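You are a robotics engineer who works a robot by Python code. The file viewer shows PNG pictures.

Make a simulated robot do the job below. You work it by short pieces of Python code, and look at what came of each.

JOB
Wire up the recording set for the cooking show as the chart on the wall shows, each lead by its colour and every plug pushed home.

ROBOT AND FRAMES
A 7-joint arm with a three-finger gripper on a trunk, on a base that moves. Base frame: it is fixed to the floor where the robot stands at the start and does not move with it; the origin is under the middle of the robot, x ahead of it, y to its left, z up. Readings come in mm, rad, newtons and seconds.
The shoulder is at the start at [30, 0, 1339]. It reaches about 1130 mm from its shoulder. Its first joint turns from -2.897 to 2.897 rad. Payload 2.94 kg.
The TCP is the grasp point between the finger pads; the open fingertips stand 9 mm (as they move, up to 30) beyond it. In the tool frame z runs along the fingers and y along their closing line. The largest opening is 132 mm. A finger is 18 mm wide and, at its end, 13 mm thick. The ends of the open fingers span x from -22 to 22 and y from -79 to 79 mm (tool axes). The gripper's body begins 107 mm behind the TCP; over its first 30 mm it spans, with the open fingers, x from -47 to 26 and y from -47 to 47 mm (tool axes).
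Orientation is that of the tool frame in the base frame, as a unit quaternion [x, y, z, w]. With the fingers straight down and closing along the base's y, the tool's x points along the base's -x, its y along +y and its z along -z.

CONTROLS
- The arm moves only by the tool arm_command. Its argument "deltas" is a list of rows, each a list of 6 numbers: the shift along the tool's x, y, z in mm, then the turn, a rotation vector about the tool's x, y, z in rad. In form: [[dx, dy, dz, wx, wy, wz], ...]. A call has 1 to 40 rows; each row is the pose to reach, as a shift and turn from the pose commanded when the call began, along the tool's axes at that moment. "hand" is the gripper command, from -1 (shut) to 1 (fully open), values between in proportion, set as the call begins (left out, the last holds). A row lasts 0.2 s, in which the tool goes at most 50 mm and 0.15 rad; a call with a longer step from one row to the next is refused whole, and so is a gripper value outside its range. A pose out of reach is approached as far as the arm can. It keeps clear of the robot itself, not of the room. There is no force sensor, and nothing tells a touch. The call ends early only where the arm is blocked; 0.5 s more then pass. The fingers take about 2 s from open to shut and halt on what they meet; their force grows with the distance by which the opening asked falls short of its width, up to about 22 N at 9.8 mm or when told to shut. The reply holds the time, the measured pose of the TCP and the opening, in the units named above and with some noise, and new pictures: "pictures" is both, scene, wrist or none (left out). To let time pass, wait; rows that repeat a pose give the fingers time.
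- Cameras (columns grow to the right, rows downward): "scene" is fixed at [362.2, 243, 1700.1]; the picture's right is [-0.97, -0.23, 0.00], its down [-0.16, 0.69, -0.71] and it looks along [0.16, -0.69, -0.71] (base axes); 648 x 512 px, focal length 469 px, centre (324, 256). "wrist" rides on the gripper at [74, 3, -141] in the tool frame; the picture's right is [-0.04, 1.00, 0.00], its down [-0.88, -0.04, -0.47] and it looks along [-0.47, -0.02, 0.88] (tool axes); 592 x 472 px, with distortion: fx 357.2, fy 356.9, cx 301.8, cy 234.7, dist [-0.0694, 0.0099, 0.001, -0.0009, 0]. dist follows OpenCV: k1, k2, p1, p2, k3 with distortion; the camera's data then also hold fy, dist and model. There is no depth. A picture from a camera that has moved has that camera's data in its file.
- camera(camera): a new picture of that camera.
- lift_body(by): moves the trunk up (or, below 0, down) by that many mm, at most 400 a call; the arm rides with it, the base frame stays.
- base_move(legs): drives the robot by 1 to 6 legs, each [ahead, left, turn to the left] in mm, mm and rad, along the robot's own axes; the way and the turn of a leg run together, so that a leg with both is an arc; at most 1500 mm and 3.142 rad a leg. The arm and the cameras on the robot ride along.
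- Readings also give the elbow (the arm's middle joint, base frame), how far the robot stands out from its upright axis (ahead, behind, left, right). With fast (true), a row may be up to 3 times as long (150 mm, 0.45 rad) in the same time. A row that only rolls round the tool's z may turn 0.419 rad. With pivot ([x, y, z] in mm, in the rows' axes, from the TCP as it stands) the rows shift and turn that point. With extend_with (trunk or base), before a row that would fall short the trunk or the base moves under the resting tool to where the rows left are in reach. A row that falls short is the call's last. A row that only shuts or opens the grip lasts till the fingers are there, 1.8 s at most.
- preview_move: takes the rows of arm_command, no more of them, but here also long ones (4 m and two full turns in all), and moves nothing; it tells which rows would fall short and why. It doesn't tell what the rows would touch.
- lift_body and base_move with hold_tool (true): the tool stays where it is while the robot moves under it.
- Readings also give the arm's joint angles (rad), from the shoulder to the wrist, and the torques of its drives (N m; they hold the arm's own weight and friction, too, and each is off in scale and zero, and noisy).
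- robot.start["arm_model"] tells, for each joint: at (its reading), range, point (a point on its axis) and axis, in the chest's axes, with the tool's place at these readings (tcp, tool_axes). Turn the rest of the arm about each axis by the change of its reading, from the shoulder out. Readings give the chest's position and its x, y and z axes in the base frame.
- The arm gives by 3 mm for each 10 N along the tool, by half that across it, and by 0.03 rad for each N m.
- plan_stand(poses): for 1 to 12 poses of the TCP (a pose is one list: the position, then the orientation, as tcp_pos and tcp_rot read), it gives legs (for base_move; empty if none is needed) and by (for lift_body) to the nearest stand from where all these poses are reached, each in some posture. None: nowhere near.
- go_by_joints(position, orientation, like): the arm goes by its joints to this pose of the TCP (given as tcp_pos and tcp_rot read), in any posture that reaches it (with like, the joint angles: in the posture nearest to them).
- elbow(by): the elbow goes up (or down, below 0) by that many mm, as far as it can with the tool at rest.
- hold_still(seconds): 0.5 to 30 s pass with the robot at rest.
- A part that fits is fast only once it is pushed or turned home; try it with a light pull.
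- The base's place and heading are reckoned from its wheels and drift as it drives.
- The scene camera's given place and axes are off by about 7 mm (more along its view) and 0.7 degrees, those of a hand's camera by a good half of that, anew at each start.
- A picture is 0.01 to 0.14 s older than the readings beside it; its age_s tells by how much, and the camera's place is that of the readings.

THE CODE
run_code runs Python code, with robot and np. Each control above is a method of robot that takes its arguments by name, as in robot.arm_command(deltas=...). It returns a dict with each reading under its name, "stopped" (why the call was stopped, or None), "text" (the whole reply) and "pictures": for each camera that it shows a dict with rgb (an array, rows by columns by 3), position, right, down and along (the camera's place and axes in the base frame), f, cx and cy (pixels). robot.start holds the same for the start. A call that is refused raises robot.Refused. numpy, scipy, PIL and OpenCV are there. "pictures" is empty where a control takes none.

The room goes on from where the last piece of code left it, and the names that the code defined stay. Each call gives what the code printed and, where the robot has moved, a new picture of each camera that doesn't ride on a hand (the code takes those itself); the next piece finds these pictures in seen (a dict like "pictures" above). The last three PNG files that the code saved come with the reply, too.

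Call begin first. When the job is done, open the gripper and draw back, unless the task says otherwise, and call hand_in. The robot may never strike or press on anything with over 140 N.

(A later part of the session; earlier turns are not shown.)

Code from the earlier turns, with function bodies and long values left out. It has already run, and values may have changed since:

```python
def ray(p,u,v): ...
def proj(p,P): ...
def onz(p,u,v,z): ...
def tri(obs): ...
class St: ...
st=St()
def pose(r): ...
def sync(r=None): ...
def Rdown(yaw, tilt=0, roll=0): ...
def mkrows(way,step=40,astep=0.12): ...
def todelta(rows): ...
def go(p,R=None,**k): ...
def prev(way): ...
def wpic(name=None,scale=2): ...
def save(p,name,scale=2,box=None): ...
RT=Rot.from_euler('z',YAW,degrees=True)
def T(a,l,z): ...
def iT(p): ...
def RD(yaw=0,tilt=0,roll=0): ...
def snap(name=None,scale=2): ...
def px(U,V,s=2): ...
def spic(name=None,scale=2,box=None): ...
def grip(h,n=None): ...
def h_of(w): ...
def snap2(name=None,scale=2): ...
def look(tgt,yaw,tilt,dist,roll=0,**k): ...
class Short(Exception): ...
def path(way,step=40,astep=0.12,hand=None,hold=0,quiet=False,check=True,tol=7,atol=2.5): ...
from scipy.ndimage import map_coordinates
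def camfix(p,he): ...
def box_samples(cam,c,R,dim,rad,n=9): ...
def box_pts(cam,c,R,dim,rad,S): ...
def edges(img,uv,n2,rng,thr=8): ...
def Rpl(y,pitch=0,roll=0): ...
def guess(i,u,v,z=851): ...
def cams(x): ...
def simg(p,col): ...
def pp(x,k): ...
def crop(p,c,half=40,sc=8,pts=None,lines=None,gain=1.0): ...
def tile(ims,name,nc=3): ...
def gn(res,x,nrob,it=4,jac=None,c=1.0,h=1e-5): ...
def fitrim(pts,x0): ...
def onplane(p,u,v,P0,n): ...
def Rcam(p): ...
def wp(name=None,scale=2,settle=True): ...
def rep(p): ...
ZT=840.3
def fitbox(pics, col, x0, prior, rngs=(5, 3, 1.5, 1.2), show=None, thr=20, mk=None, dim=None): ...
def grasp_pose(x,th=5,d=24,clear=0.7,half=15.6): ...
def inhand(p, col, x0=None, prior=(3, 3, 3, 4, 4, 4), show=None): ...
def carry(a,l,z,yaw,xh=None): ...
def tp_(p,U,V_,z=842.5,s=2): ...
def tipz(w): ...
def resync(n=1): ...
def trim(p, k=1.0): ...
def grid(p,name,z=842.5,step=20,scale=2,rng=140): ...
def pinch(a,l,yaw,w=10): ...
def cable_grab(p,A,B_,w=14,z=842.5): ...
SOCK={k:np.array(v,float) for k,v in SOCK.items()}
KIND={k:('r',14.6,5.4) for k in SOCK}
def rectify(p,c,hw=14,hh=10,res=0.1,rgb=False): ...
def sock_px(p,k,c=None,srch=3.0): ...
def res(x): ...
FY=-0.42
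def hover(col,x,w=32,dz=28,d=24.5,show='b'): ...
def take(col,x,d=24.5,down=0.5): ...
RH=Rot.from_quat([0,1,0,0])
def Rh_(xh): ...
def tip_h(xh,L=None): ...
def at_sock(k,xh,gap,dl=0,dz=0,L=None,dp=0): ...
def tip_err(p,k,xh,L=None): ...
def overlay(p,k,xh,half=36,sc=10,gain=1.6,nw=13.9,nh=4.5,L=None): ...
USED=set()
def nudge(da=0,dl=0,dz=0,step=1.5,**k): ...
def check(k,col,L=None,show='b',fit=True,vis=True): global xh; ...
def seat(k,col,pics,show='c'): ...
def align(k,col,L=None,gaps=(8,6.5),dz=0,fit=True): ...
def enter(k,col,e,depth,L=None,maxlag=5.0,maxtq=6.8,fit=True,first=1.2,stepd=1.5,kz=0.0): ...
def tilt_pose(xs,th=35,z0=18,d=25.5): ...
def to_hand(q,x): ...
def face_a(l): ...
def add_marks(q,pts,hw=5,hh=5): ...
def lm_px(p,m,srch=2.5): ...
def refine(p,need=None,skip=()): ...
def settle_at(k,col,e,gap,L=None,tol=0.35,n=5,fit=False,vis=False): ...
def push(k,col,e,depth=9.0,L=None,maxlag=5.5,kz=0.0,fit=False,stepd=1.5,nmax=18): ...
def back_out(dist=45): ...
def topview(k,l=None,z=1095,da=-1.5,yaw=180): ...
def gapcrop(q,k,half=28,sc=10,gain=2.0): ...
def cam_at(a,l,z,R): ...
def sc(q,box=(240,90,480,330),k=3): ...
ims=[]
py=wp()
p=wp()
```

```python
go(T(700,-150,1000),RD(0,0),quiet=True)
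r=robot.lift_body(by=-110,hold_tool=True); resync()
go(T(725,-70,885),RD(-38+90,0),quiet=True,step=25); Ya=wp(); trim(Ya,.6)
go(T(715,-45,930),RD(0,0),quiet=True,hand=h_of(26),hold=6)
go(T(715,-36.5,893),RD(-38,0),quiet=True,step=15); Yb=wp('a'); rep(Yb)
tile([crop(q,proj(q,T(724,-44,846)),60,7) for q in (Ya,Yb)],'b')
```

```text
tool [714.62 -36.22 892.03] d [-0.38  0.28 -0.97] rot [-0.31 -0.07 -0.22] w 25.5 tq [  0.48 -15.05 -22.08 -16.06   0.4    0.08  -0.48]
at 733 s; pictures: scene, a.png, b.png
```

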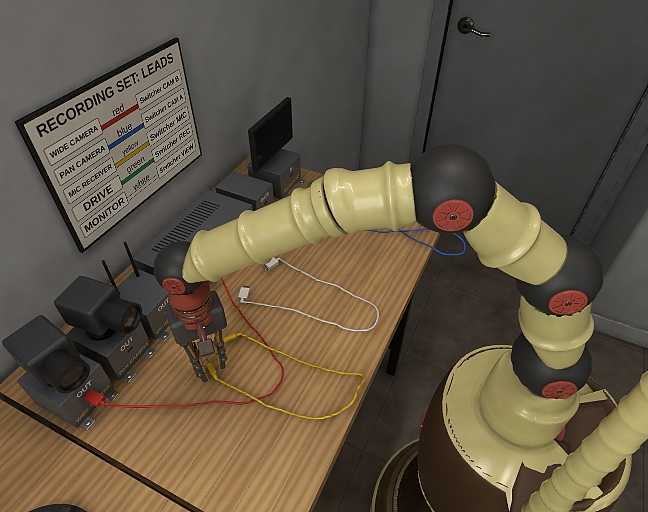

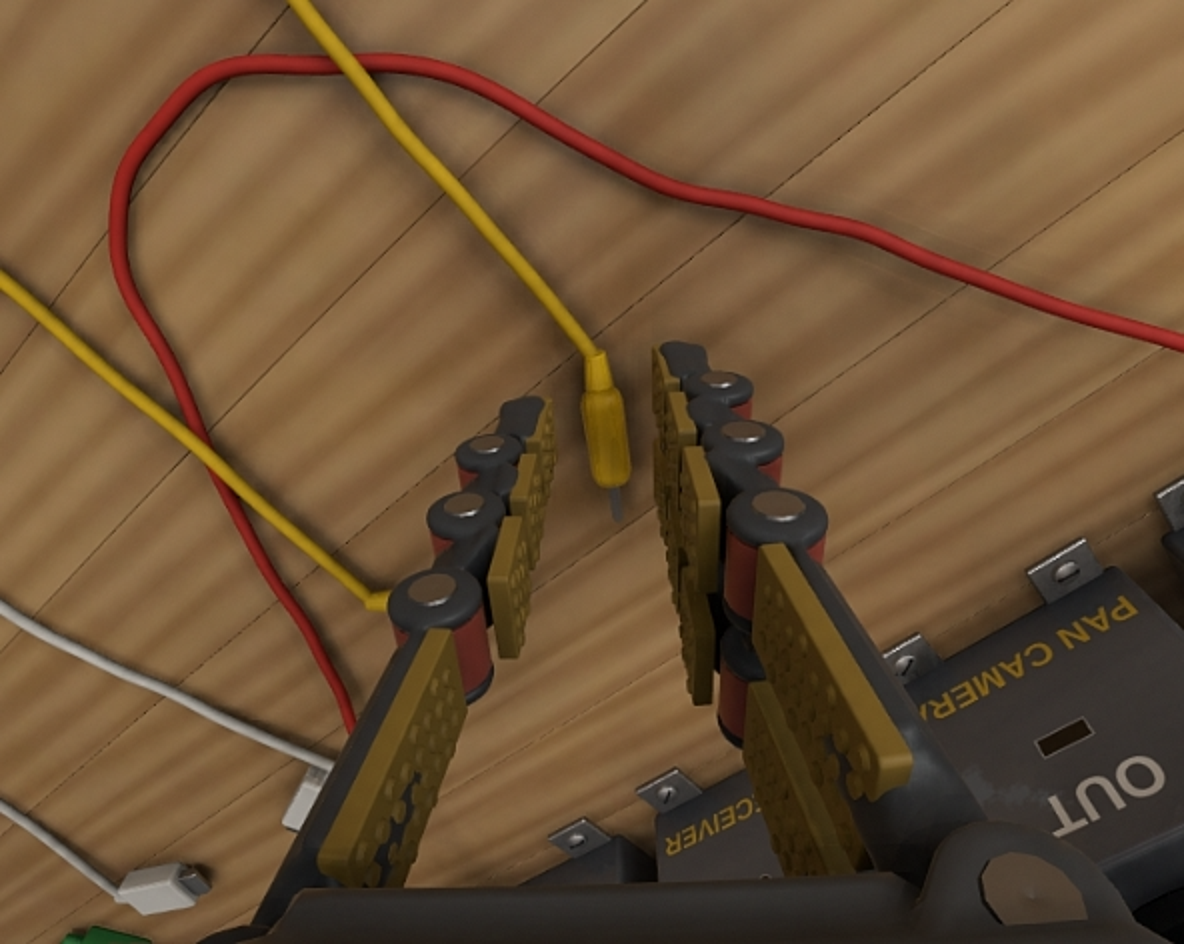

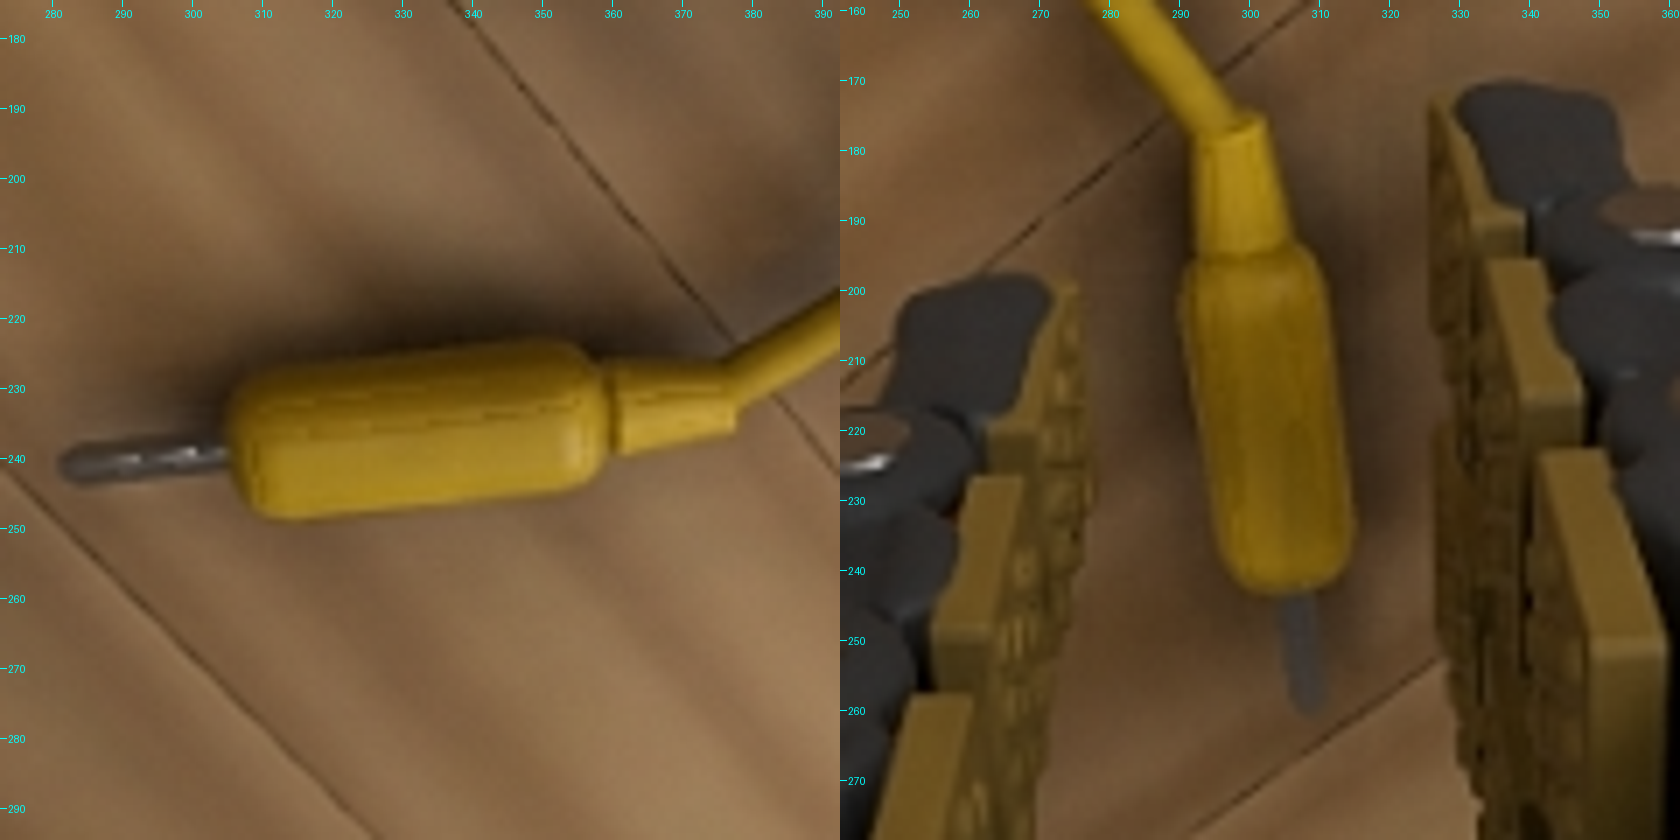

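```python
X,e_=tri([(Ya,281,241.3),(Yb,308.8,260.5)]);print('tip',iT(X),e_)
X2,e_=tri([(Ya,377.5,231.5),(Yb,297,176)]);print('tail',iT(X2),e_)
x=np.array([724,-44,846,-35,0,0,30,11,11,3.0]);x0=x.copy();pr=np.array([5,5,.5,5,.5,1,3,2,2,1])
for rng in (6,3,1.5,1.2):
    obs=[]
    for p in (Ya,Yb):
        a=(T(*x[:3]),Rpl(*x[3:6]),x[6:9],x[9]);S=box_samples(p,*a);uv,n2=box_pts(p,*a,S);m,ok=edges(simg(p,'yellow'),uv,n2,rng,15);obs.append((p,S[ok],m[ok]))
    def res(x):
        o=[]
        for p,S,m in obs:
            uv,n2=box_pts(p,T(*x[:3]),Rpl(*x[3:6]),x[6:9],x[9],S);o.append(np.sum((uv-m)*n2,1)/.4)
        return np.concatenate(o+[(x-x0)/pr])
    x,rr,sd=gn(res,x,sum(len(o[1]) for o in obs),c=1+rng/2,h=1e-4)
print(x,sd, Rpl(x[3]).inv().apply(X-T(*x[:3])),Rpl(x[3]).inv().apply(X2-T(*x[:3])))
ims=[]
for p in (Ya,Yb):
    a=(T(*x[:3]),Rpl(*x[3:6]),x[6:9],x[9]);uv,_=box_pts(p,*a,box_samples(p,*a));ims.append(crop(p,proj(p,a[0]),60,7,uv))
tile(ims,'b'); xy=x.copy()
```

```text
tip [749.33 -59.95 845.36] [0.38 0.38]
tail [702.69 -28.96 845.86] [0.34 0.34]
[724.27 -43.43 846.92 -33.44  -0.02   0.02  31.52  10.31  10.9    2.96] [0.1  0.08 0.11 0.32 0.45 0.99 0.25 0.15 1.19 0.82] [30.01  0.03 -1.56] [-25.98   0.18  -1.07]
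at 733 s; pictures: b.png
```

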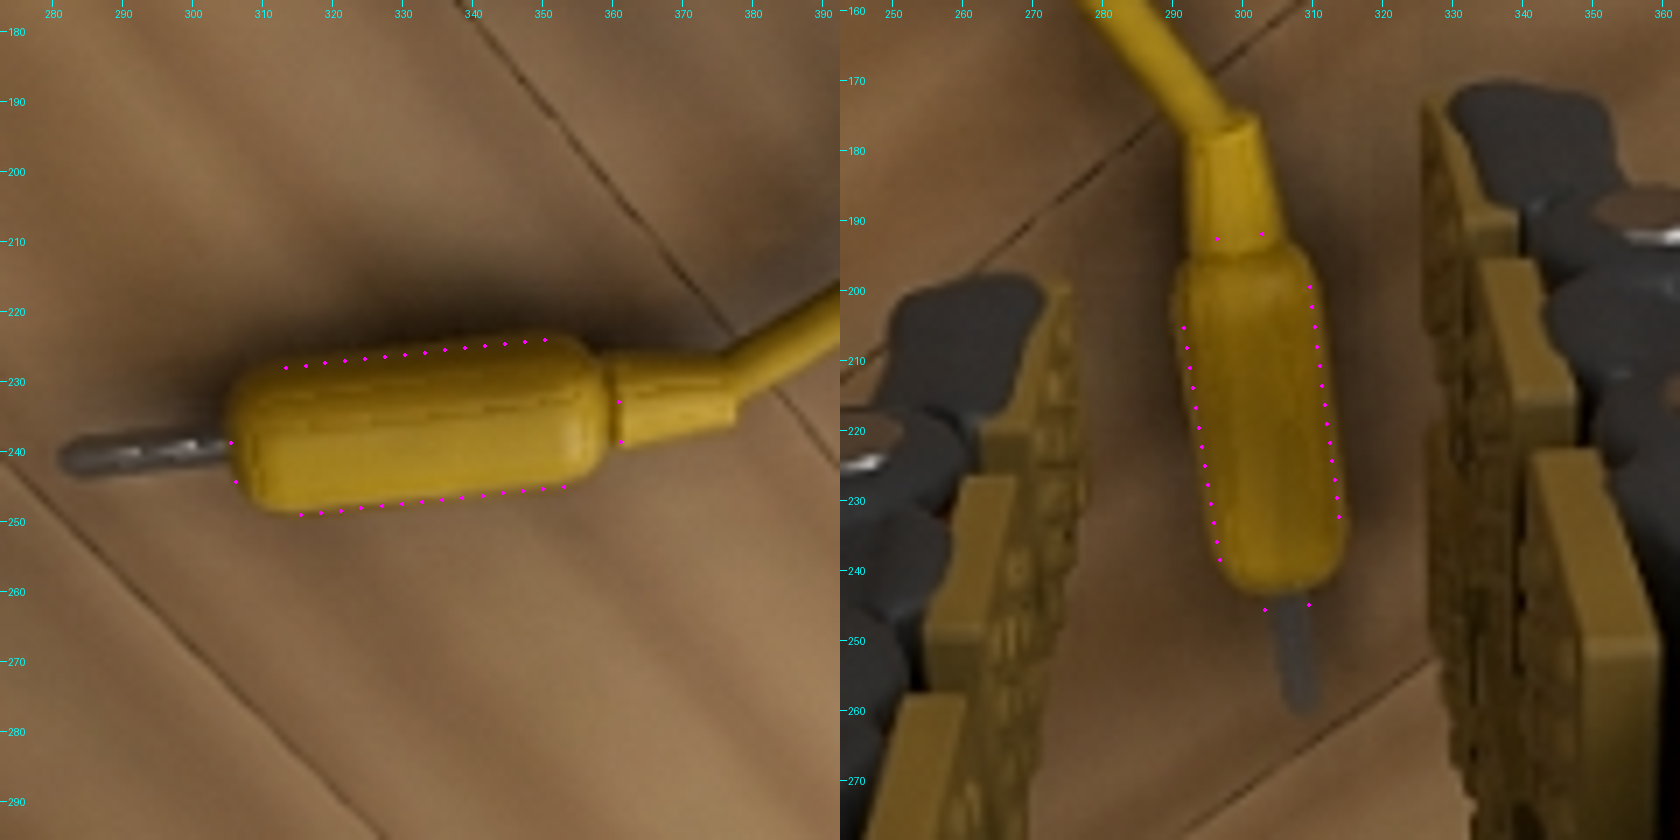

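```python
LJ=29.7
def jack_fit(p,x0,z=845.7,show=None):
    # yaw and side place from the body's edges, place along the axis from the pin's end
    x0=np.array(x0,float);x0[2]=z;x=x0.copy();im=simg(p,'yellow');dim=np.array([31,10.6,10.6])
    for rng in (7,4,2,1.2):
        a=(T(*x[:3]),Rpl(*x[3:6]),dim,4.0);S=box_samples(p,*a);uv,n2=box_pts(p,*a,S);m,ok=edges(im,uv,n2,rng,15);S,m=S[ok],m[ok]
        def res(x):
            uv,n2=box_pts(p,T(*x[:3]),Rpl(*x[3:6]),dim,4.0,S);return np.r_[np.sum((uv-m)*n2,1)/.4,(x-x0)/[4,4,.05,10,.1,.1]]
        x,rr,sd=gn(res,x,len(S),c=1+rng/2,h=1e-4)
    ts=np.arange(20,40,.1);P=T(*x[:3])+Rpl(x[3]).apply(np.c_[ts,0*ts,0*ts]);uv=proj(p,P);g=p['rgb'].astype(float)
    sat=map_coordinates(g[...,0]-g[...,2],[uv[:,1],uv[:,0]],order=1);th=(sat[15:45].min()+np.median(sat[-40:]))/2
    k=np.max(np.where(sat<th)[0]);sh=ts[k]-LJ-0.3
    x[:3]=iT(T(*x[:3])+Rpl(x[3]).apply([sh,0,0]));print('jack',x,'shift',round(sh,2))
    if show:
        a=(T(*x[:3]),Rpl(*x[3:6]),dim,4.0);uv,_=box_pts(p,*a,box_samples(p,*a));uv=np.vstack([uv,proj(p,a[0]+a[1].apply([LJ,0,0]))]);crop(p,proj(p,a[0]),60,7,uv).save(show+'.png')
    return x
def take_jack(x,d=24.5,dyaw=0,w=22):
    x=x.copy();x[3]+=dyaw
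    gp,gR=grasp_pose(x,th=0,d=d,clear=0,half=15.5)
    go(np.r_[gp[:2],880],gR,step=10,quiet=True,hand=h_of(w),hold=2); p=wp(); gp=gp-np.r_[(p['tp']-p['cmd'][0])[:2]*.6,0]
    go(np.r_[gp[:2],ZT+tipz(w)],step=4,quiet=True)
    go(np.r_[gp[:2],ZT+tipz(11)-.4],hand=-1,hold=9,quiet=True); p1=wp(); rep(p1)
    go(st.p+[0,0,6],step=1.5,quiet=True); go(st.p+[0,0,20],step=5,quiet=True); p2=wp('a'); rep(p2)
    return p1,p2
xy=jack_fit(Yb,xy[:6]); trim(Yb,.6)
p1,p2=take_jack(xy)
zh=-(tipz(11)-5.45)
def jack_hand(p,show='b'):
    c=iT(p['tp']+(p['tR']*RH).apply([9,0,zh]));yw=(RT.inv()*p['tR']*RH).as_euler('ZYX',degrees=True)[0]
    return to_hand(p,jack_fit(p,[*c,yw,0,0],z=c[2],show=show))
print(jack_hand(p1,None)); xh0=jack_hand(p2); print(xh0)
```

```text
jack [723.77 -43.24 845.7  -33.5   -0.02   0.02] shift -2.4
tool [716.3  -38.55 869.26] d [ 0.2  -0.8   1.32] rot [ 0.15 -0.27 -0.05] w 12.1 tq [  0.9  -15.61 -22.41 -16.83   0.46   0.1   -0.47]
tool [717.11 -38.34 894.14] d [ 1.01 -0.58  0.19] rot [ 0.08 -0.19 -0.08] w 12.1 tq [  0.01 -15.45 -21.39 -18.33   0.57   0.16  -0.51]
jack [724.59 -44.09 846.69 -34.1   -0.    -0.01] shift -4.8
[  9.91  -0.15 -22.6   -0.55   0.14  -0.28]
jack [723.16 -42.49 871.56 -30.14   0.     0.  ] shift 0.1
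[  7.29  -0.18 -22.59   3.44   0.12  -0.16]
at 741 s; pictures: scene, a.png, b.png
```

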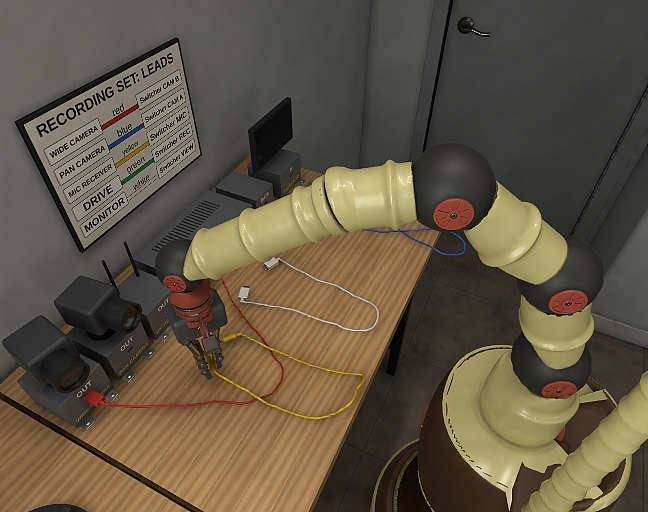

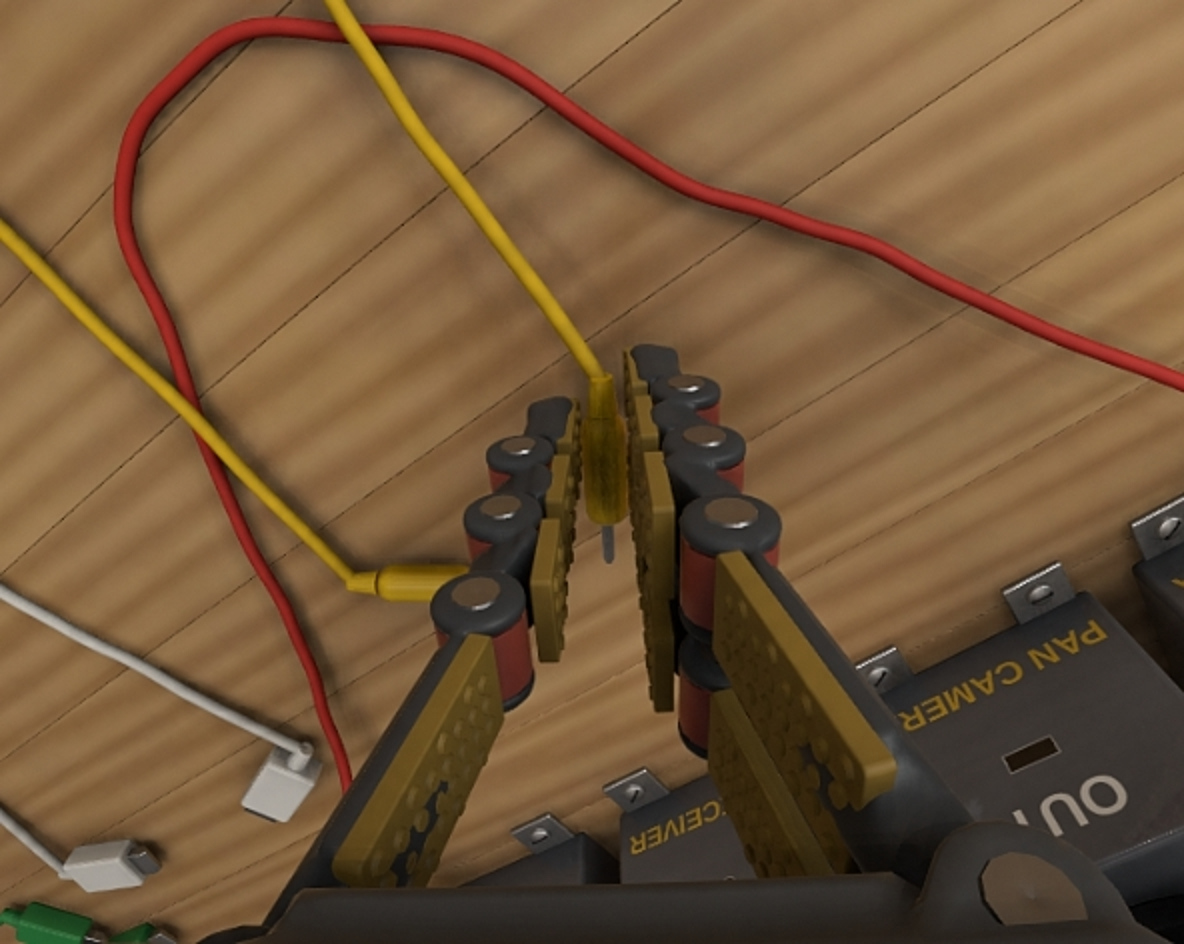

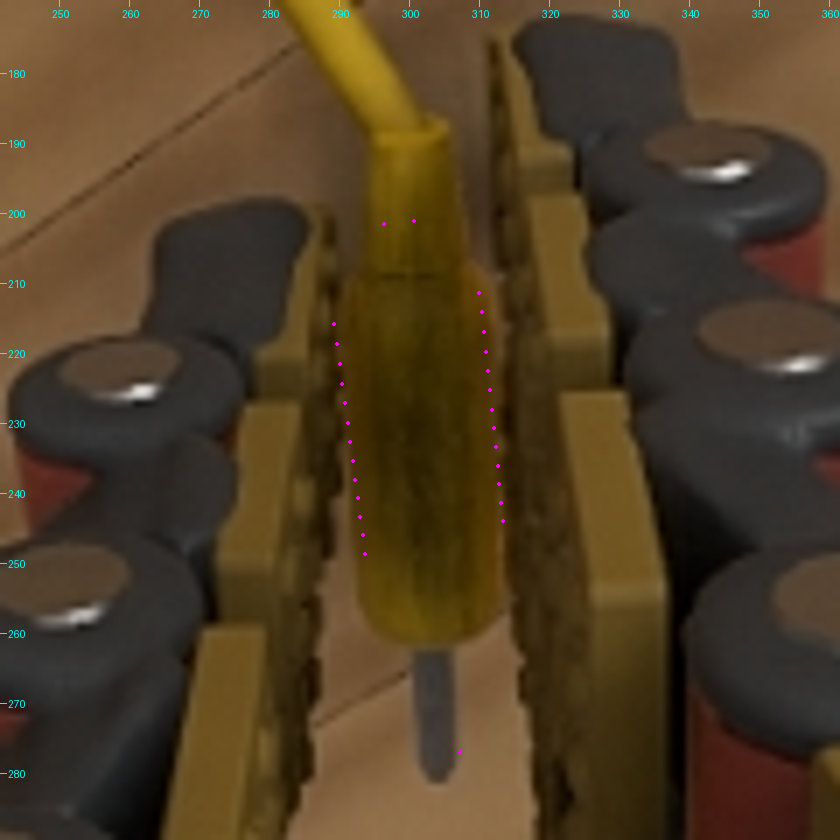

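```python
def hand_pt(p,u,v,zh):
    Rw=p['tR']*RH; return Rw.inv().apply(onplane(p,u,v,p['tp']+Rw.apply([0,0,zh]),Rw.apply([0,0,1]))-p['tp'])
tipH=hand_pt(p2,303.9,281.2,-22.7);baseH=hand_pt(p2,303.3,262,-22.7);tailH=hand_pt(p2,299.7,188,-22.7);print(tipH,baseH,tailH)
yw=np.degrees(np.arctan2(*(tipH-tailH)[[1,0]]))
xh0=np.array([tipH[0]-0.3-LJ,tipH[1]-LJ*np.sin(np.radians(yw)),-22.7,yw,0,0]);xh=xh0.copy();print(xh0)
def overlay(p,k,xh,half=36,sc=10,gain=1.6,nw=13.9,nh=4.5,L=None):
    Rw=p['tR']*RH*Rh_(xh); tip=p['tp']+(p['tR']*RH).apply(tip_h(xh,L)); kind,w,h=KIND[k]
    if kind=='c':
        nose=[tip+Rw.apply(q) for q in [(-14,-1.75,0),(-1,-1.75,0),(0,0,0),(-1,1.75,0),(-14,1.75,0)]]
        so=[T(*SOCK[k])+Rpl(FY).apply([0,w/2*np.cos(t),w/2*np.sin(t)]) for t in np.linspace(0,2*np.pi,25)]
    else:
        nw=w-0.7
        nose=[tip+Rw.apply(q) for q in [(-9,-nw/2,nh/2),(0,-nw/2,nh/2),(0,nw/2,nh/2),(-9,nw/2,nh/2)]]
        so=[T(*SOCK[k])+Rpl(FY).apply([0,a*w/2,b*h/2]) for a,b in[(-1,-1),(1,-1),(1,1),(-1,1),(-1,-1)]]
    return crop(p,proj(p,tip),half,sc,gain=gain,lines=[(proj(p,nose),'cyan'),(proj(p,so),'lime')])
go(st.p+[0,0,25],step=10,quiet=True)
go(*at_sock('mic',xh,40,dz=3,L=LJ),step=15,astep=0.08,quiet=True)
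q,e,ang=align('mic','yellow',L=LJ,fit=False,gaps=(7,5)); save(q,'a')
```

```text
[ 39.78  -0.4  -22.7 ] [ 26.94  -0.18 -22.7 ] [-16.07  -0.09 -22.7 ]
[  9.78  -0.23 -22.7   -0.32   0.     0.  ]
  tip [-8.48 -0.    0.69] raw [-9.33 -0.76  1.27] ang [0.14 0.   0.25] xh [  9.78  -0.23 -22.7   -0.32] ['pan', 'mic', 'camA', 'm1', 'm2', 'm3', 'm4'] w 12.1 tq [0.43 0.06]
  tip [-7.09  0.1   0.02] raw [-8.29  0.48  0.39] ang [0.09 0.08 0.21] xh [  9.78  -0.23 -22.7   -0.32] ['pan', 'mic', 'camA', 'm1', 'm2', 'm3', 'm4'] w 12.1 tq [0.38 0.01]
  tip [-5.48 -0.07  0.43] raw [-5.41 -0.78  0.65] ang [0.06 0.02 0.16] xh [  9.78  -0.23 -22.7   -0.32] ['pan', 'mic', 'camA', 'm1', 'm2', 'm3', 'm4'] w 12.1 tq [0.44 0.04]
at 749 s; pictures: scene, b.png, a.png
```

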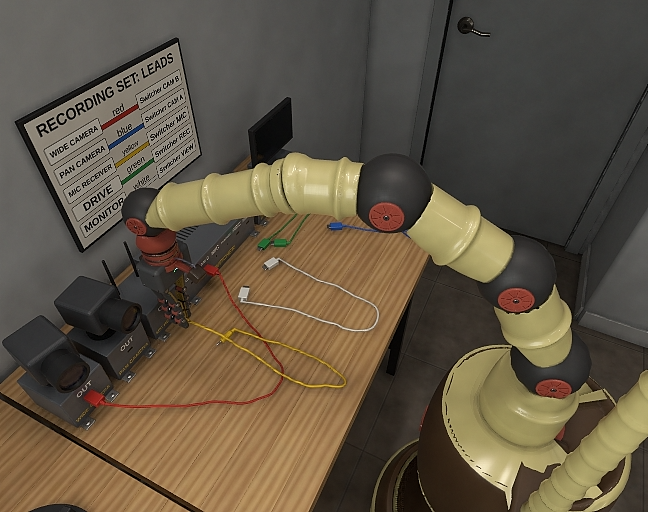

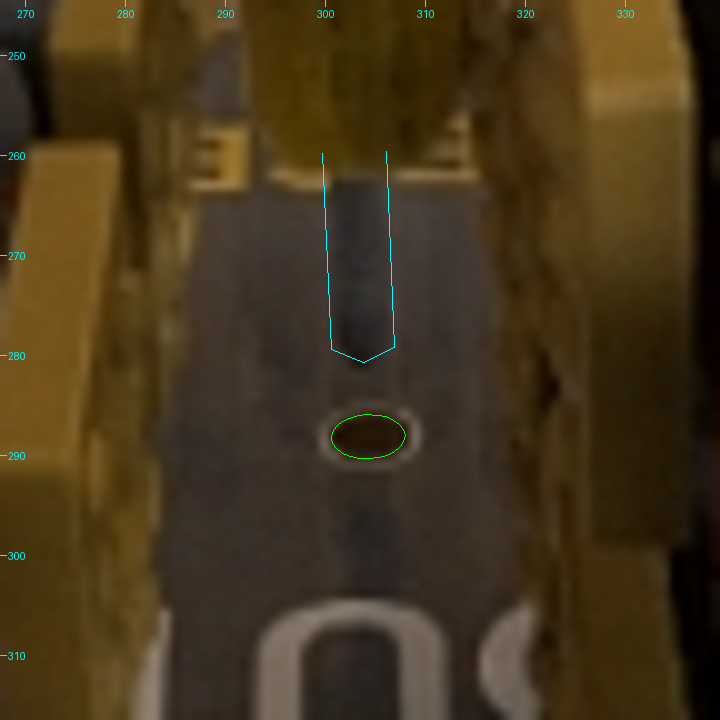

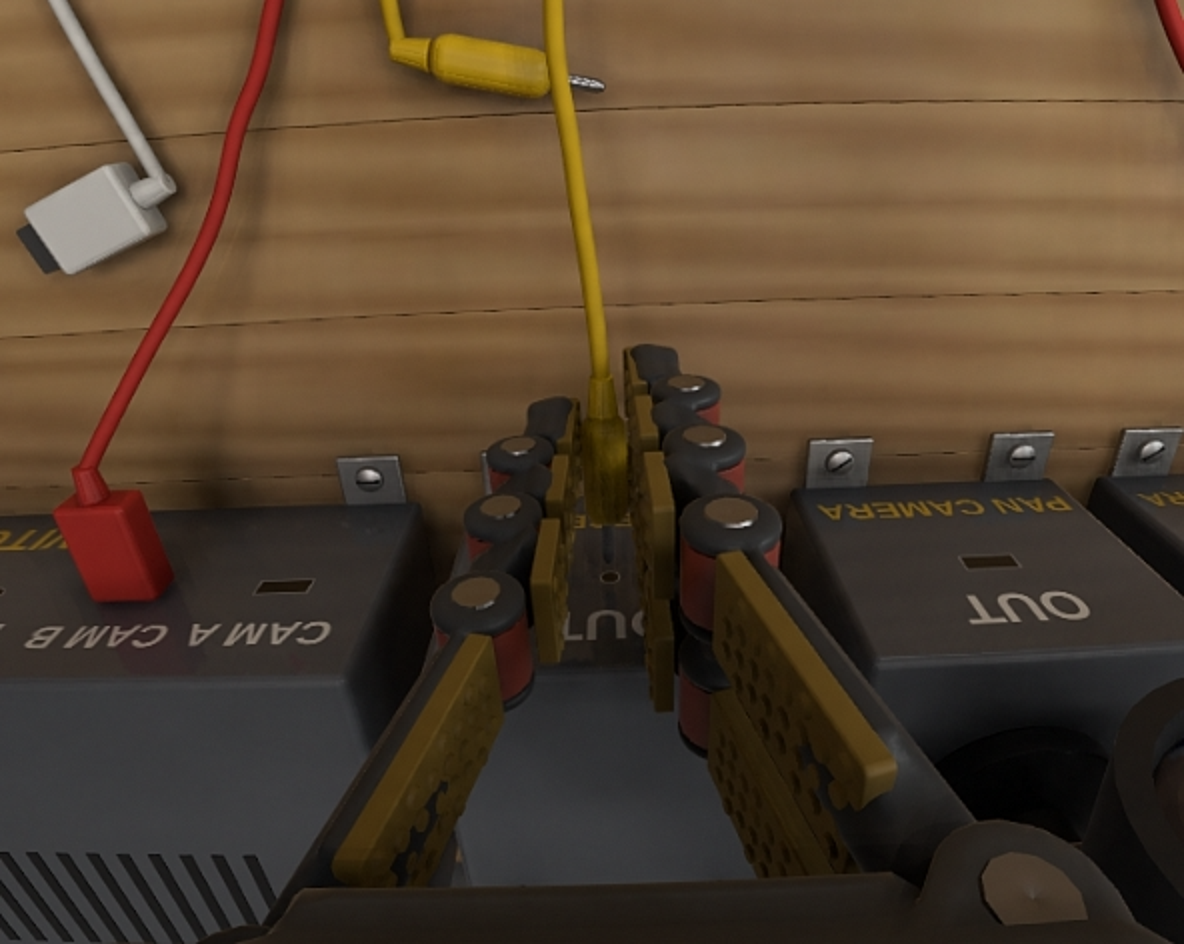

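```python
def nudge(da=0,dl=0,dz=0,step=1.5,**k): return go(st.p+Rpl(FY).apply([da,dl,dz]),step=step,quiet=True,check=False,tol=11,**k)
def push(k,col,e,depth=9.0,L=None,maxlag=5.5,kz=0.0,fit=False,stepd=1.5,nmax=22,stop=None):
    a0=e[0];adv=0;lag=0;ims=[];zc=0;still=0;last=e[0]
    for i in range(nmax):
        d=stepd; dz=-kz*max(lag+0.4*(e[0]>0.8),0)-zc; zc+=dz
        nudge(d,0,dz); adv+=d; q,e,ang=check(k,col,L=L,vis=False,show=None,fit=fit); lag=a0+adv-e[0]; print('    lag',round(lag,2))
        ims.append(crop(q,(302,245),45,6,gain=1.8))
        if stop is not None and e[0]>=stop: print('part-way depth reached');break
        if e[0]>=depth-1.3 and e[0]-last<0.4 and lag>3.7: print('bottomed');break
        if e[0]<1.2 and lag>1.9: print('blocked at the mouth');break
        if lag>maxlag: print('force limit');break
        last=e[0]
    tile([ims[0]]+ims[-5:],'b'); return q,e,lag,zc
q,e=settle_at('mic','yellow',e,1.2,L=LJ,tol=0.4)
q,e,lag,zc=push('mic','yellow',e,14.2,L=LJ)
```

```text
tip [-1.06 -0.42 -0.01] raw [-1.34  0.36  0.85] ang [ 0.05 -0.02  0.19] xh [  9.78  -0.23 -22.7   -0.32] ['pan', 'camA', 'm1', 'm2', 'm3', 'm4'] w 12.1 tq [ 0.56 -0.01]
  tip [-1.12 -0.48  0.15] raw [-1.34  0.36  0.85] ang [ 0.05 -0.01  0.18] xh [  9.78  -0.23 -22.7   -0.32] ['pan', 'camA', 'm1', 'm2', 'm3', 'm4'] w 12.1 tq [ 0.49 -0.01]
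  tip [-0.86  0.09  0.2 ] raw [-1.03  0.85  0.96] ang [ 0.04 -0.02  0.19] xh [  9.78  -0.23 -22.7   -0.32] ['pan', 'camA', 'm1', 'm2', 'm3', 'm4'] w 12.1 tq [ 0.4  -0.01]
  tip [0.15 0.24 0.21] raw [ 0.34 -0.94 -0.18] ang [ 0.08 -0.05  0.16] xh [  9.78  -0.23 -22.7   -0.32] ['pan', 'camA', 'm1', 'm2', 'm3', 'm4'] w 12.1 tq [ 0.62 -0.02]
    lag 0.49
  tip [ 1.76 -0.03  0.64] raw [0.86 0.27 0.8 ] ang [ 0.06 -0.11  0.21] xh [  9.78  -0.23 -22.7   -0.32] ['pan', 'camA', 'm1', 'm2', 'm3', 'm4'] w 12.1 tq [0.61 0.12]
    lag 0.38
  tip [2.93 0.01 0.56] raw [ 2.8  -0.64  1.59] ang [ 0.03 -0.09  0.23] xh [  9.78  -0.23 -22.7   -0.32] ['pan', 'camA', 'm1', 'm2', 'm3', 'm4'] w 12.1 tq [ 0.36 -0.62]
    lag 0.72
  tip [3.78 0.11 0.6 ] raw [2.6  1.01 1.09] ang [-0.   -0.04  0.13] xh [  9.78  -0.23 -22.7   -0.32] ['pan', 'camA', 'm1', 'm2', 'm3', 'm4'] w 12.1 tq [ 0.44 -1.21]
    lag 1.36
  tip [6.07 0.12 0.55] raw [ 6.14  0.55 -0.21] ang [-0.02 -0.01  0.11] xh [  9.78  -0.23 -22.7   -0.32] ['pan', 'camA', 'm1', 'm2', 'm3', 'm4'] w 12.1 tq [ 0.43 -0.93]
    lag 0.57
  tip [ 6.69 -0.    0.61] raw [ 6.84  0.66 -0.03] ang [-0.    0.05  0.19] xh [  9.78  -0.23 -22.7   -0.32] ['pan', 'camA', 'm1', 'm2', 'm3', 'm4'] w 12.1 tq [ 0.39 -1.28]
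    lag 1.45
  tip [7.46 0.05 0.6 ] raw [ 7.45 -0.89  0.  ] ang [0.03 0.23 0.16] xh [  9.78  -0.23 -22.7   -0.32] ['pan', 'camA', 'm1', 'm2', 'm3', 'm4'] w 12.1 tq [ 0.43 -2.1 ]
    lag 2.18
  tip [8.5  0.06 0.61] raw [ 9.21 -0.45  1.46] ang [-0.05  0.45  0.07] xh [  9.78  -0.23 -22.7   -0.32] ['pan', 'camA', 'm1', 'm2', 'm3', 'm4'] w 12.1 tq [ 0.26 -3.42]
    lag 2.64
  tip [ 9.08 -0.03  0.62] raw [ 9.62 -0.29  1.61] ang [0.03 0.33 0.15] xh [  9.78  -0.23 -22.7   -0.32] ['pan', 'camA', 'm1', 'm2', 'm3', 'm4'] w 12.1 tq [ 0.18 -4.13]
    lag 3.56
  tip [11.52 -0.17  0.78] raw [11.02 -1.02  1.95] ang [0.02 0.37 0.14] xh [  9.78  -0.23 -22.7   -0.32] ['pan', 'camA', 'm1', 'm3', 'm4'] w 12.1 tq [ 0.33 -3.36]
    lag 2.62
  tip [12.7   0.13  0.56] raw [11.64 -0.46  0.86] ang [-0.02  0.38  0.11] xh [  9.78  -0.23 -22.7   -0.32] ['pan', 'camA', 'm1', 'm2', 'm3', 'm4'] w 12.1 tq [ 0.18 -3.59]
    lag 2.94
  tip [13.62  0.07  0.48] raw [14.61 -0.44 -0.39] ang [0.01 0.46 0.09] xh [  9.78  -0.23 -22.7   -0.32] ['pan', 'camA', 'm1', 'm2', 'm3', 'm4'] w 12.1 tq [ 0.07 -3.8 ]
    lag 3.53
  tip [13.63  0.06  0.4 ] raw [13.14 -0.84 -0.01] ang [0.   0.57 0.1 ] xh [  9.78  -0.23 -22.7   -0.32] ['pan', 'camA', 'm1', 'm2', 'm3', 'm4'] w 12.1 tq [-0.01 -5.66]
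    lag 5.01
bottomed
at 766 s; pictures: scene, b.png
```

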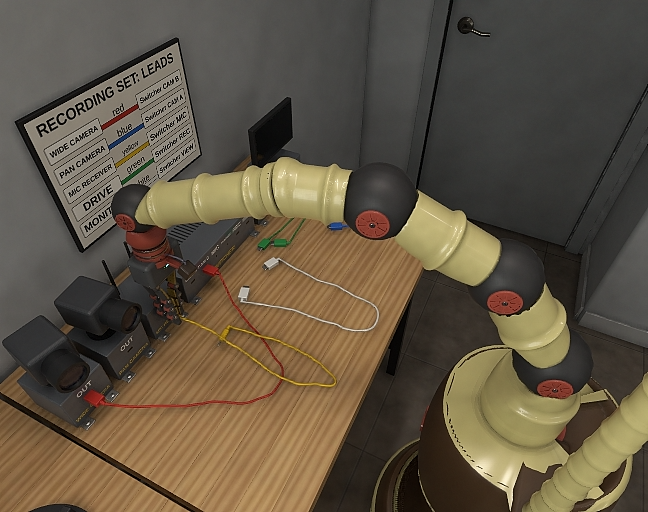

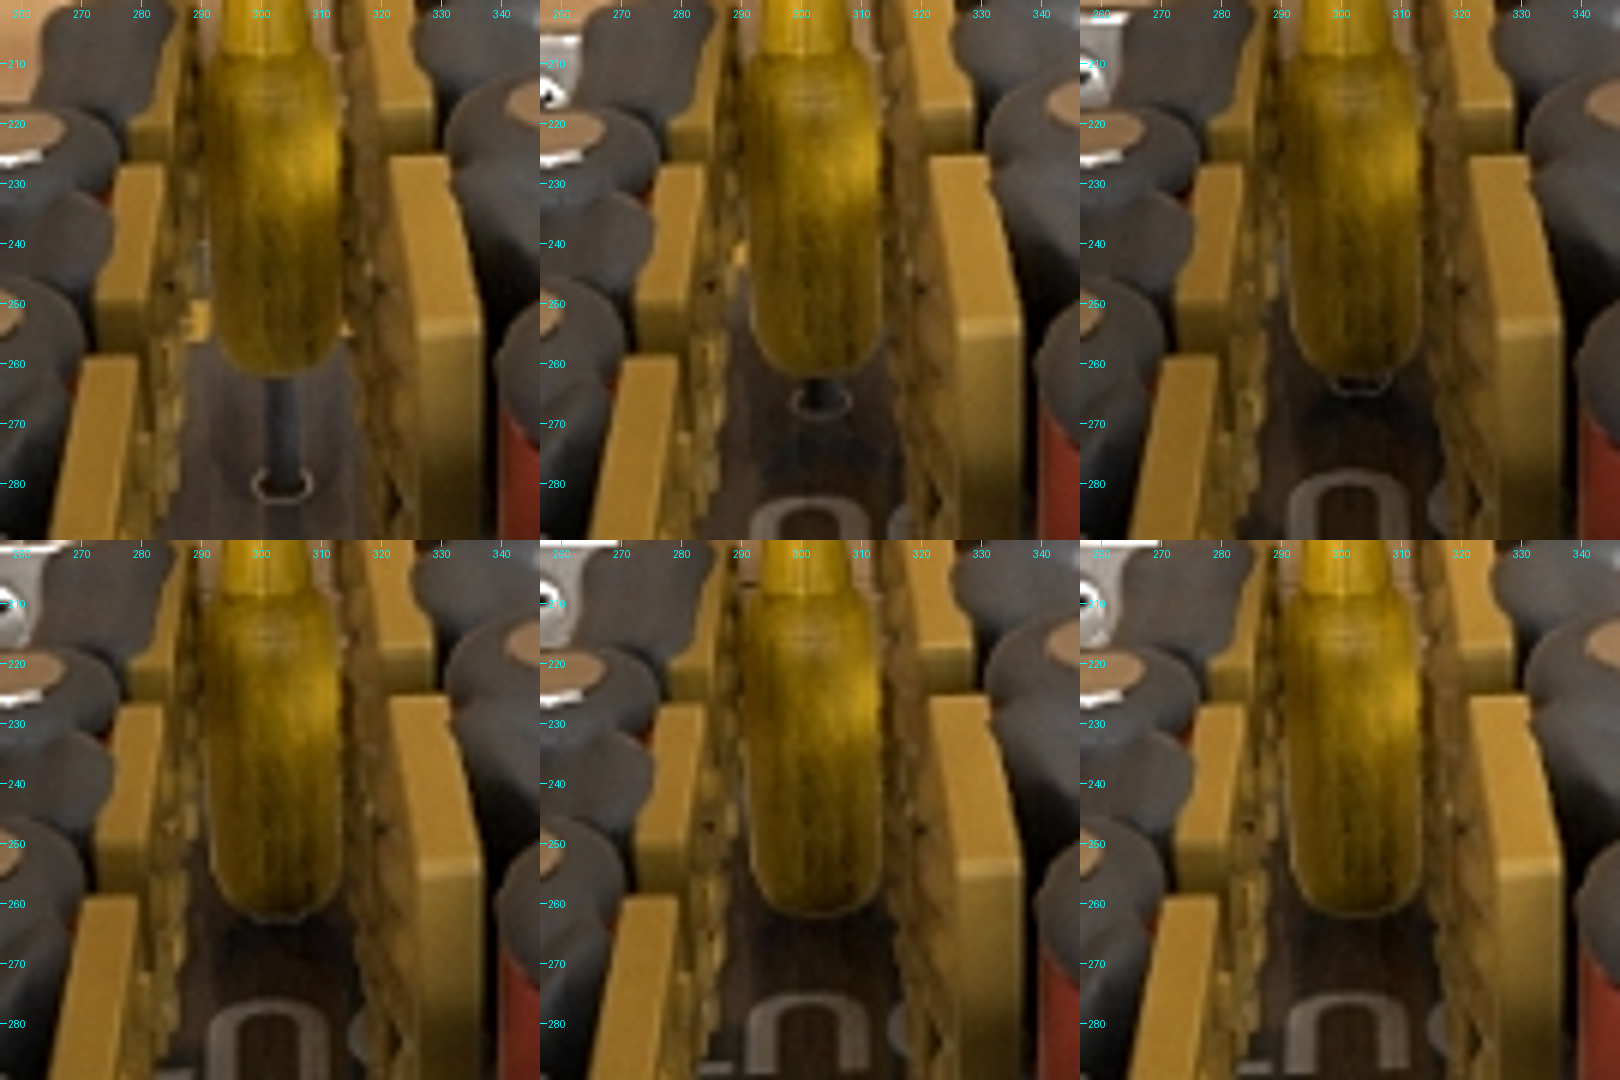

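```python
def finish(k,col,lag,zc,w,L=None):
    nudge(-lag-0.3,0,-zc); check(k,col,L=L,vis=False,show=None,fit=False)
    nudge(-1.0); q,e,_=check(k,col,L=L,vis=False,show=None,fit=False)
    nudge(1.0); grip(h_of(w)); USED.add(k); nudge(-2); back_out(); return e
finish('mic','yellow',lag,zc,20,L=LJ)
go(T(760,-130,975),RD(0,0),hand=1.0,quiet=True,hold=6)
go(T(735,-140,950),quiet=True); p=wp(); rep(p); trim(p,.6); grid(p,'a',rng=200)
```

```text
tip [13.68  0.02  0.47] raw [12.92  0.75 -0.12] ang [ 0.06 -0.07  0.2 ] xh [  9.78  -0.23 -22.7   -0.32] ['pan', 'camA', 'm1', 'm2', 'm3', 'm4'] w 12.1 tq [0.49 0.37]
  tip [13.62  0.04  0.51] raw [13.79  0.14  1.33] ang [-0.03 -0.36  0.16] xh [  9.78  -0.23 -22.7   -0.32] ['pan', 'camA', 'm1', 'm2', 'm3', 'm4'] w 12.1 tq [0.92 2.13]
width 20.4 None
tool [ 735.3  -140.04  950.06] d [ 0.3  -0.04  0.06] rot [ 0.02  0.19 -0.07] w 131.7 tq [  0.59 -15.24 -22.19 -18.63   0.62   0.29  -0.61]
at 775 s; pictures: scene, a.png
```

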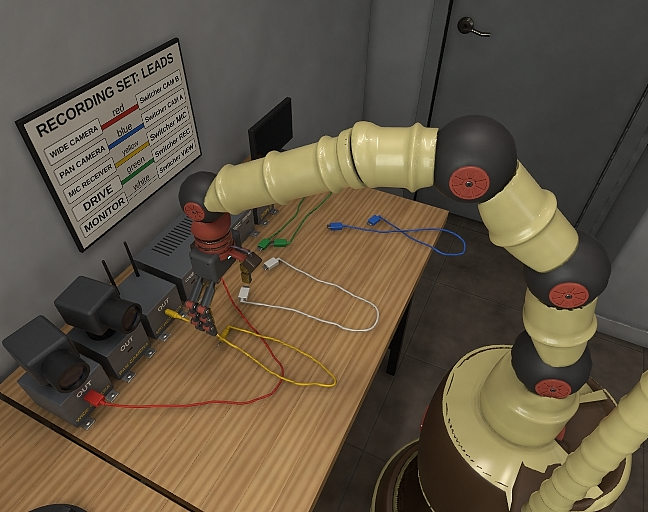

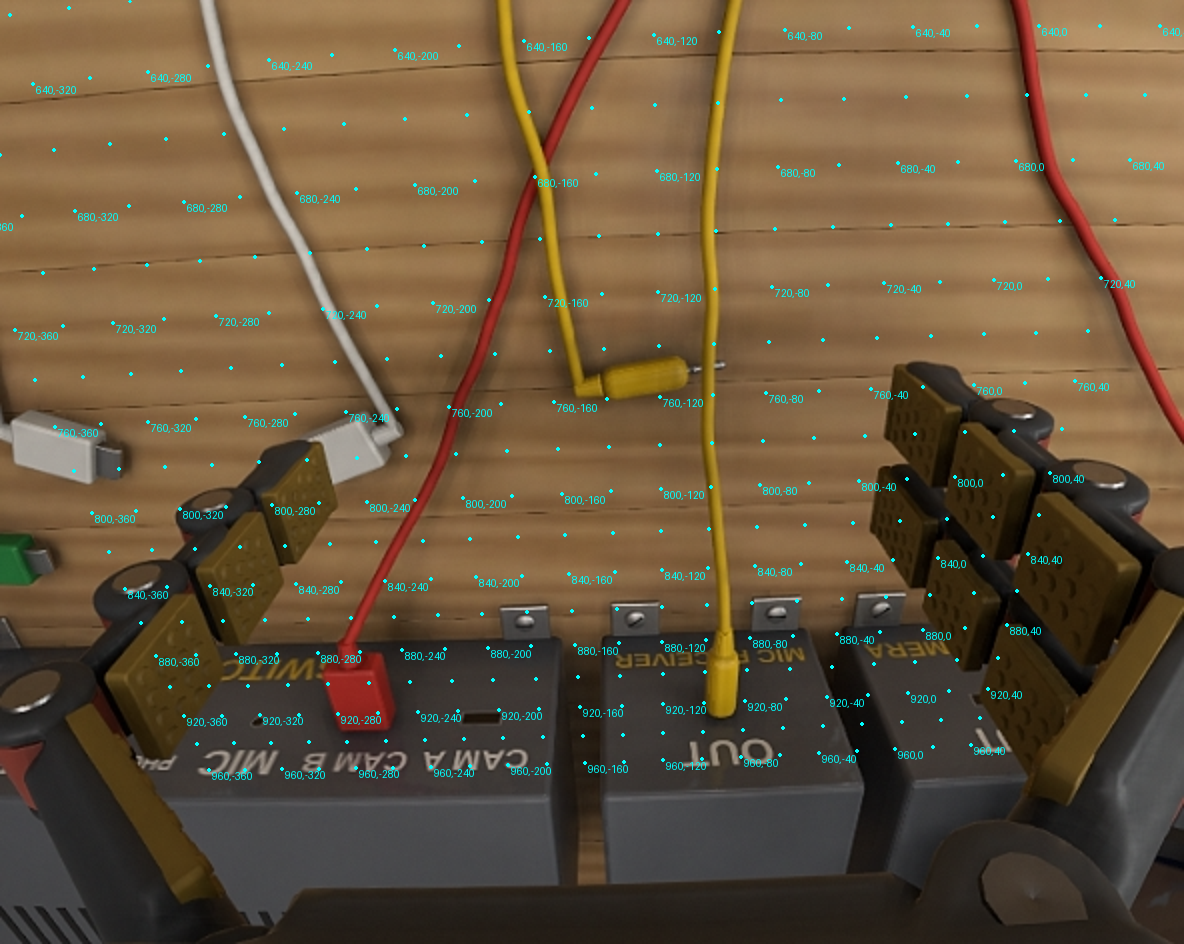

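```python
go(T(748,-132,930),RD(-85),hand=h_of(20),quiet=True,hold=5)
go(T(748,-133,902),step=12,quiet=True); q=wp(); rep(q); trim(q,.6); grid(q,'a',z=845.7,step=10,rng=80)
```

```text
tool [ 748.72 -132.56  902.87] d [0.72 0.44 0.87] rot [-0.05 -0.16  0.05] w 20.0 tq [  0.98 -15.2  -22.27 -17.72   0.36  -0.05  -0.56]
at 780 s; pictures: scene, a.png
```

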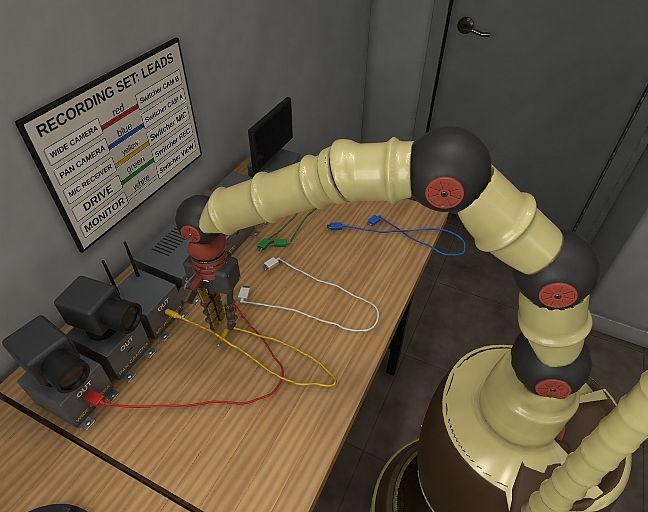

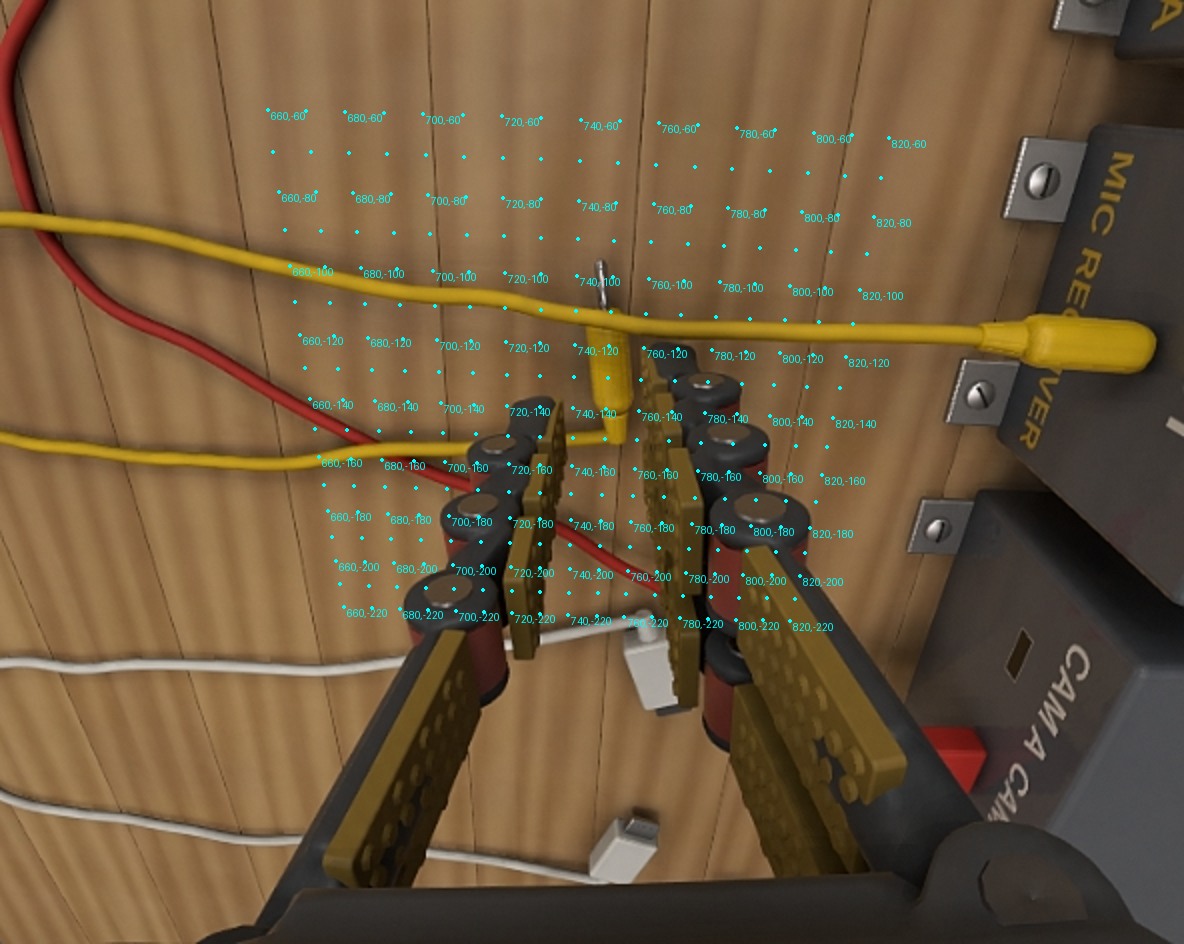

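```python
go(T(749.7,-133,880),RD(-86.3),step=8,quiet=True)
go(T(749.7,-133,ZT+tipz(20)),step=4,quiet=True)
go(T(749.7,-133,ZT+tipz(11)-.4),hand=-1,hold=9,quiet=True)
go(st.p+[0,0,3],step=1.5,quiet=True); go(T(749,-153,872),step=4,quiet=True); p=wp(); rep(p)
if p['w']>8:
    go(T(745,-155,915),step=8,quiet=True)
    go(T(659,-210,905),RD(-157),step=8,astep=0.08); p=wp(); grid(p,'b',step=20,rng=120)
    go(T(659,-210,875),step=8,quiet=True); go(T(659,-210,868.6),step=3,quiet=True)
    grip(h_of(20)); go(st.p+[0,0,60],step=10,quiet=True)
    go(T(655,-210,930),RD(-70),quiet=True); go(T(658,-210,895),RD(23),quiet=True,hand=h_of(22)); q=wp('a'); rep(q); trim(q,.6)
    xy=jack_fit(q,[666,-207,845.7,23,0,0],show='c')
```

```text
tool [ 747.72 -152.9   873.14] d [-1.28  0.1   1.14] rot [ 0.06 -0.41  0.27] w 12.0 tq [  1.33 -15.12 -22.45 -16.57   0.49   0.15  -0.56]
at [ 658.1  -211.85  906.5 ] err [-0.9  -1.85  1.5 ] rot [0.23 0.02 0.06] w 12.0 q [-0.09  0.05  0.51  1.62  0.01  0.96  2.82]
width 19.9 None
tool [ 657.5  -211.98  895.37] d [-0.5  -1.98  0.37] rot [-0.07  0.08  0.14] w 22.2 tq [  1.39 -11.18 -20.22 -14.85   0.45   0.15  -0.38]
jack [ 669.14 -208.93  845.7    23.46    0.      0.01] shift 6.1
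at 805 s; pictures: scene, b.png, a.png, c.png
```

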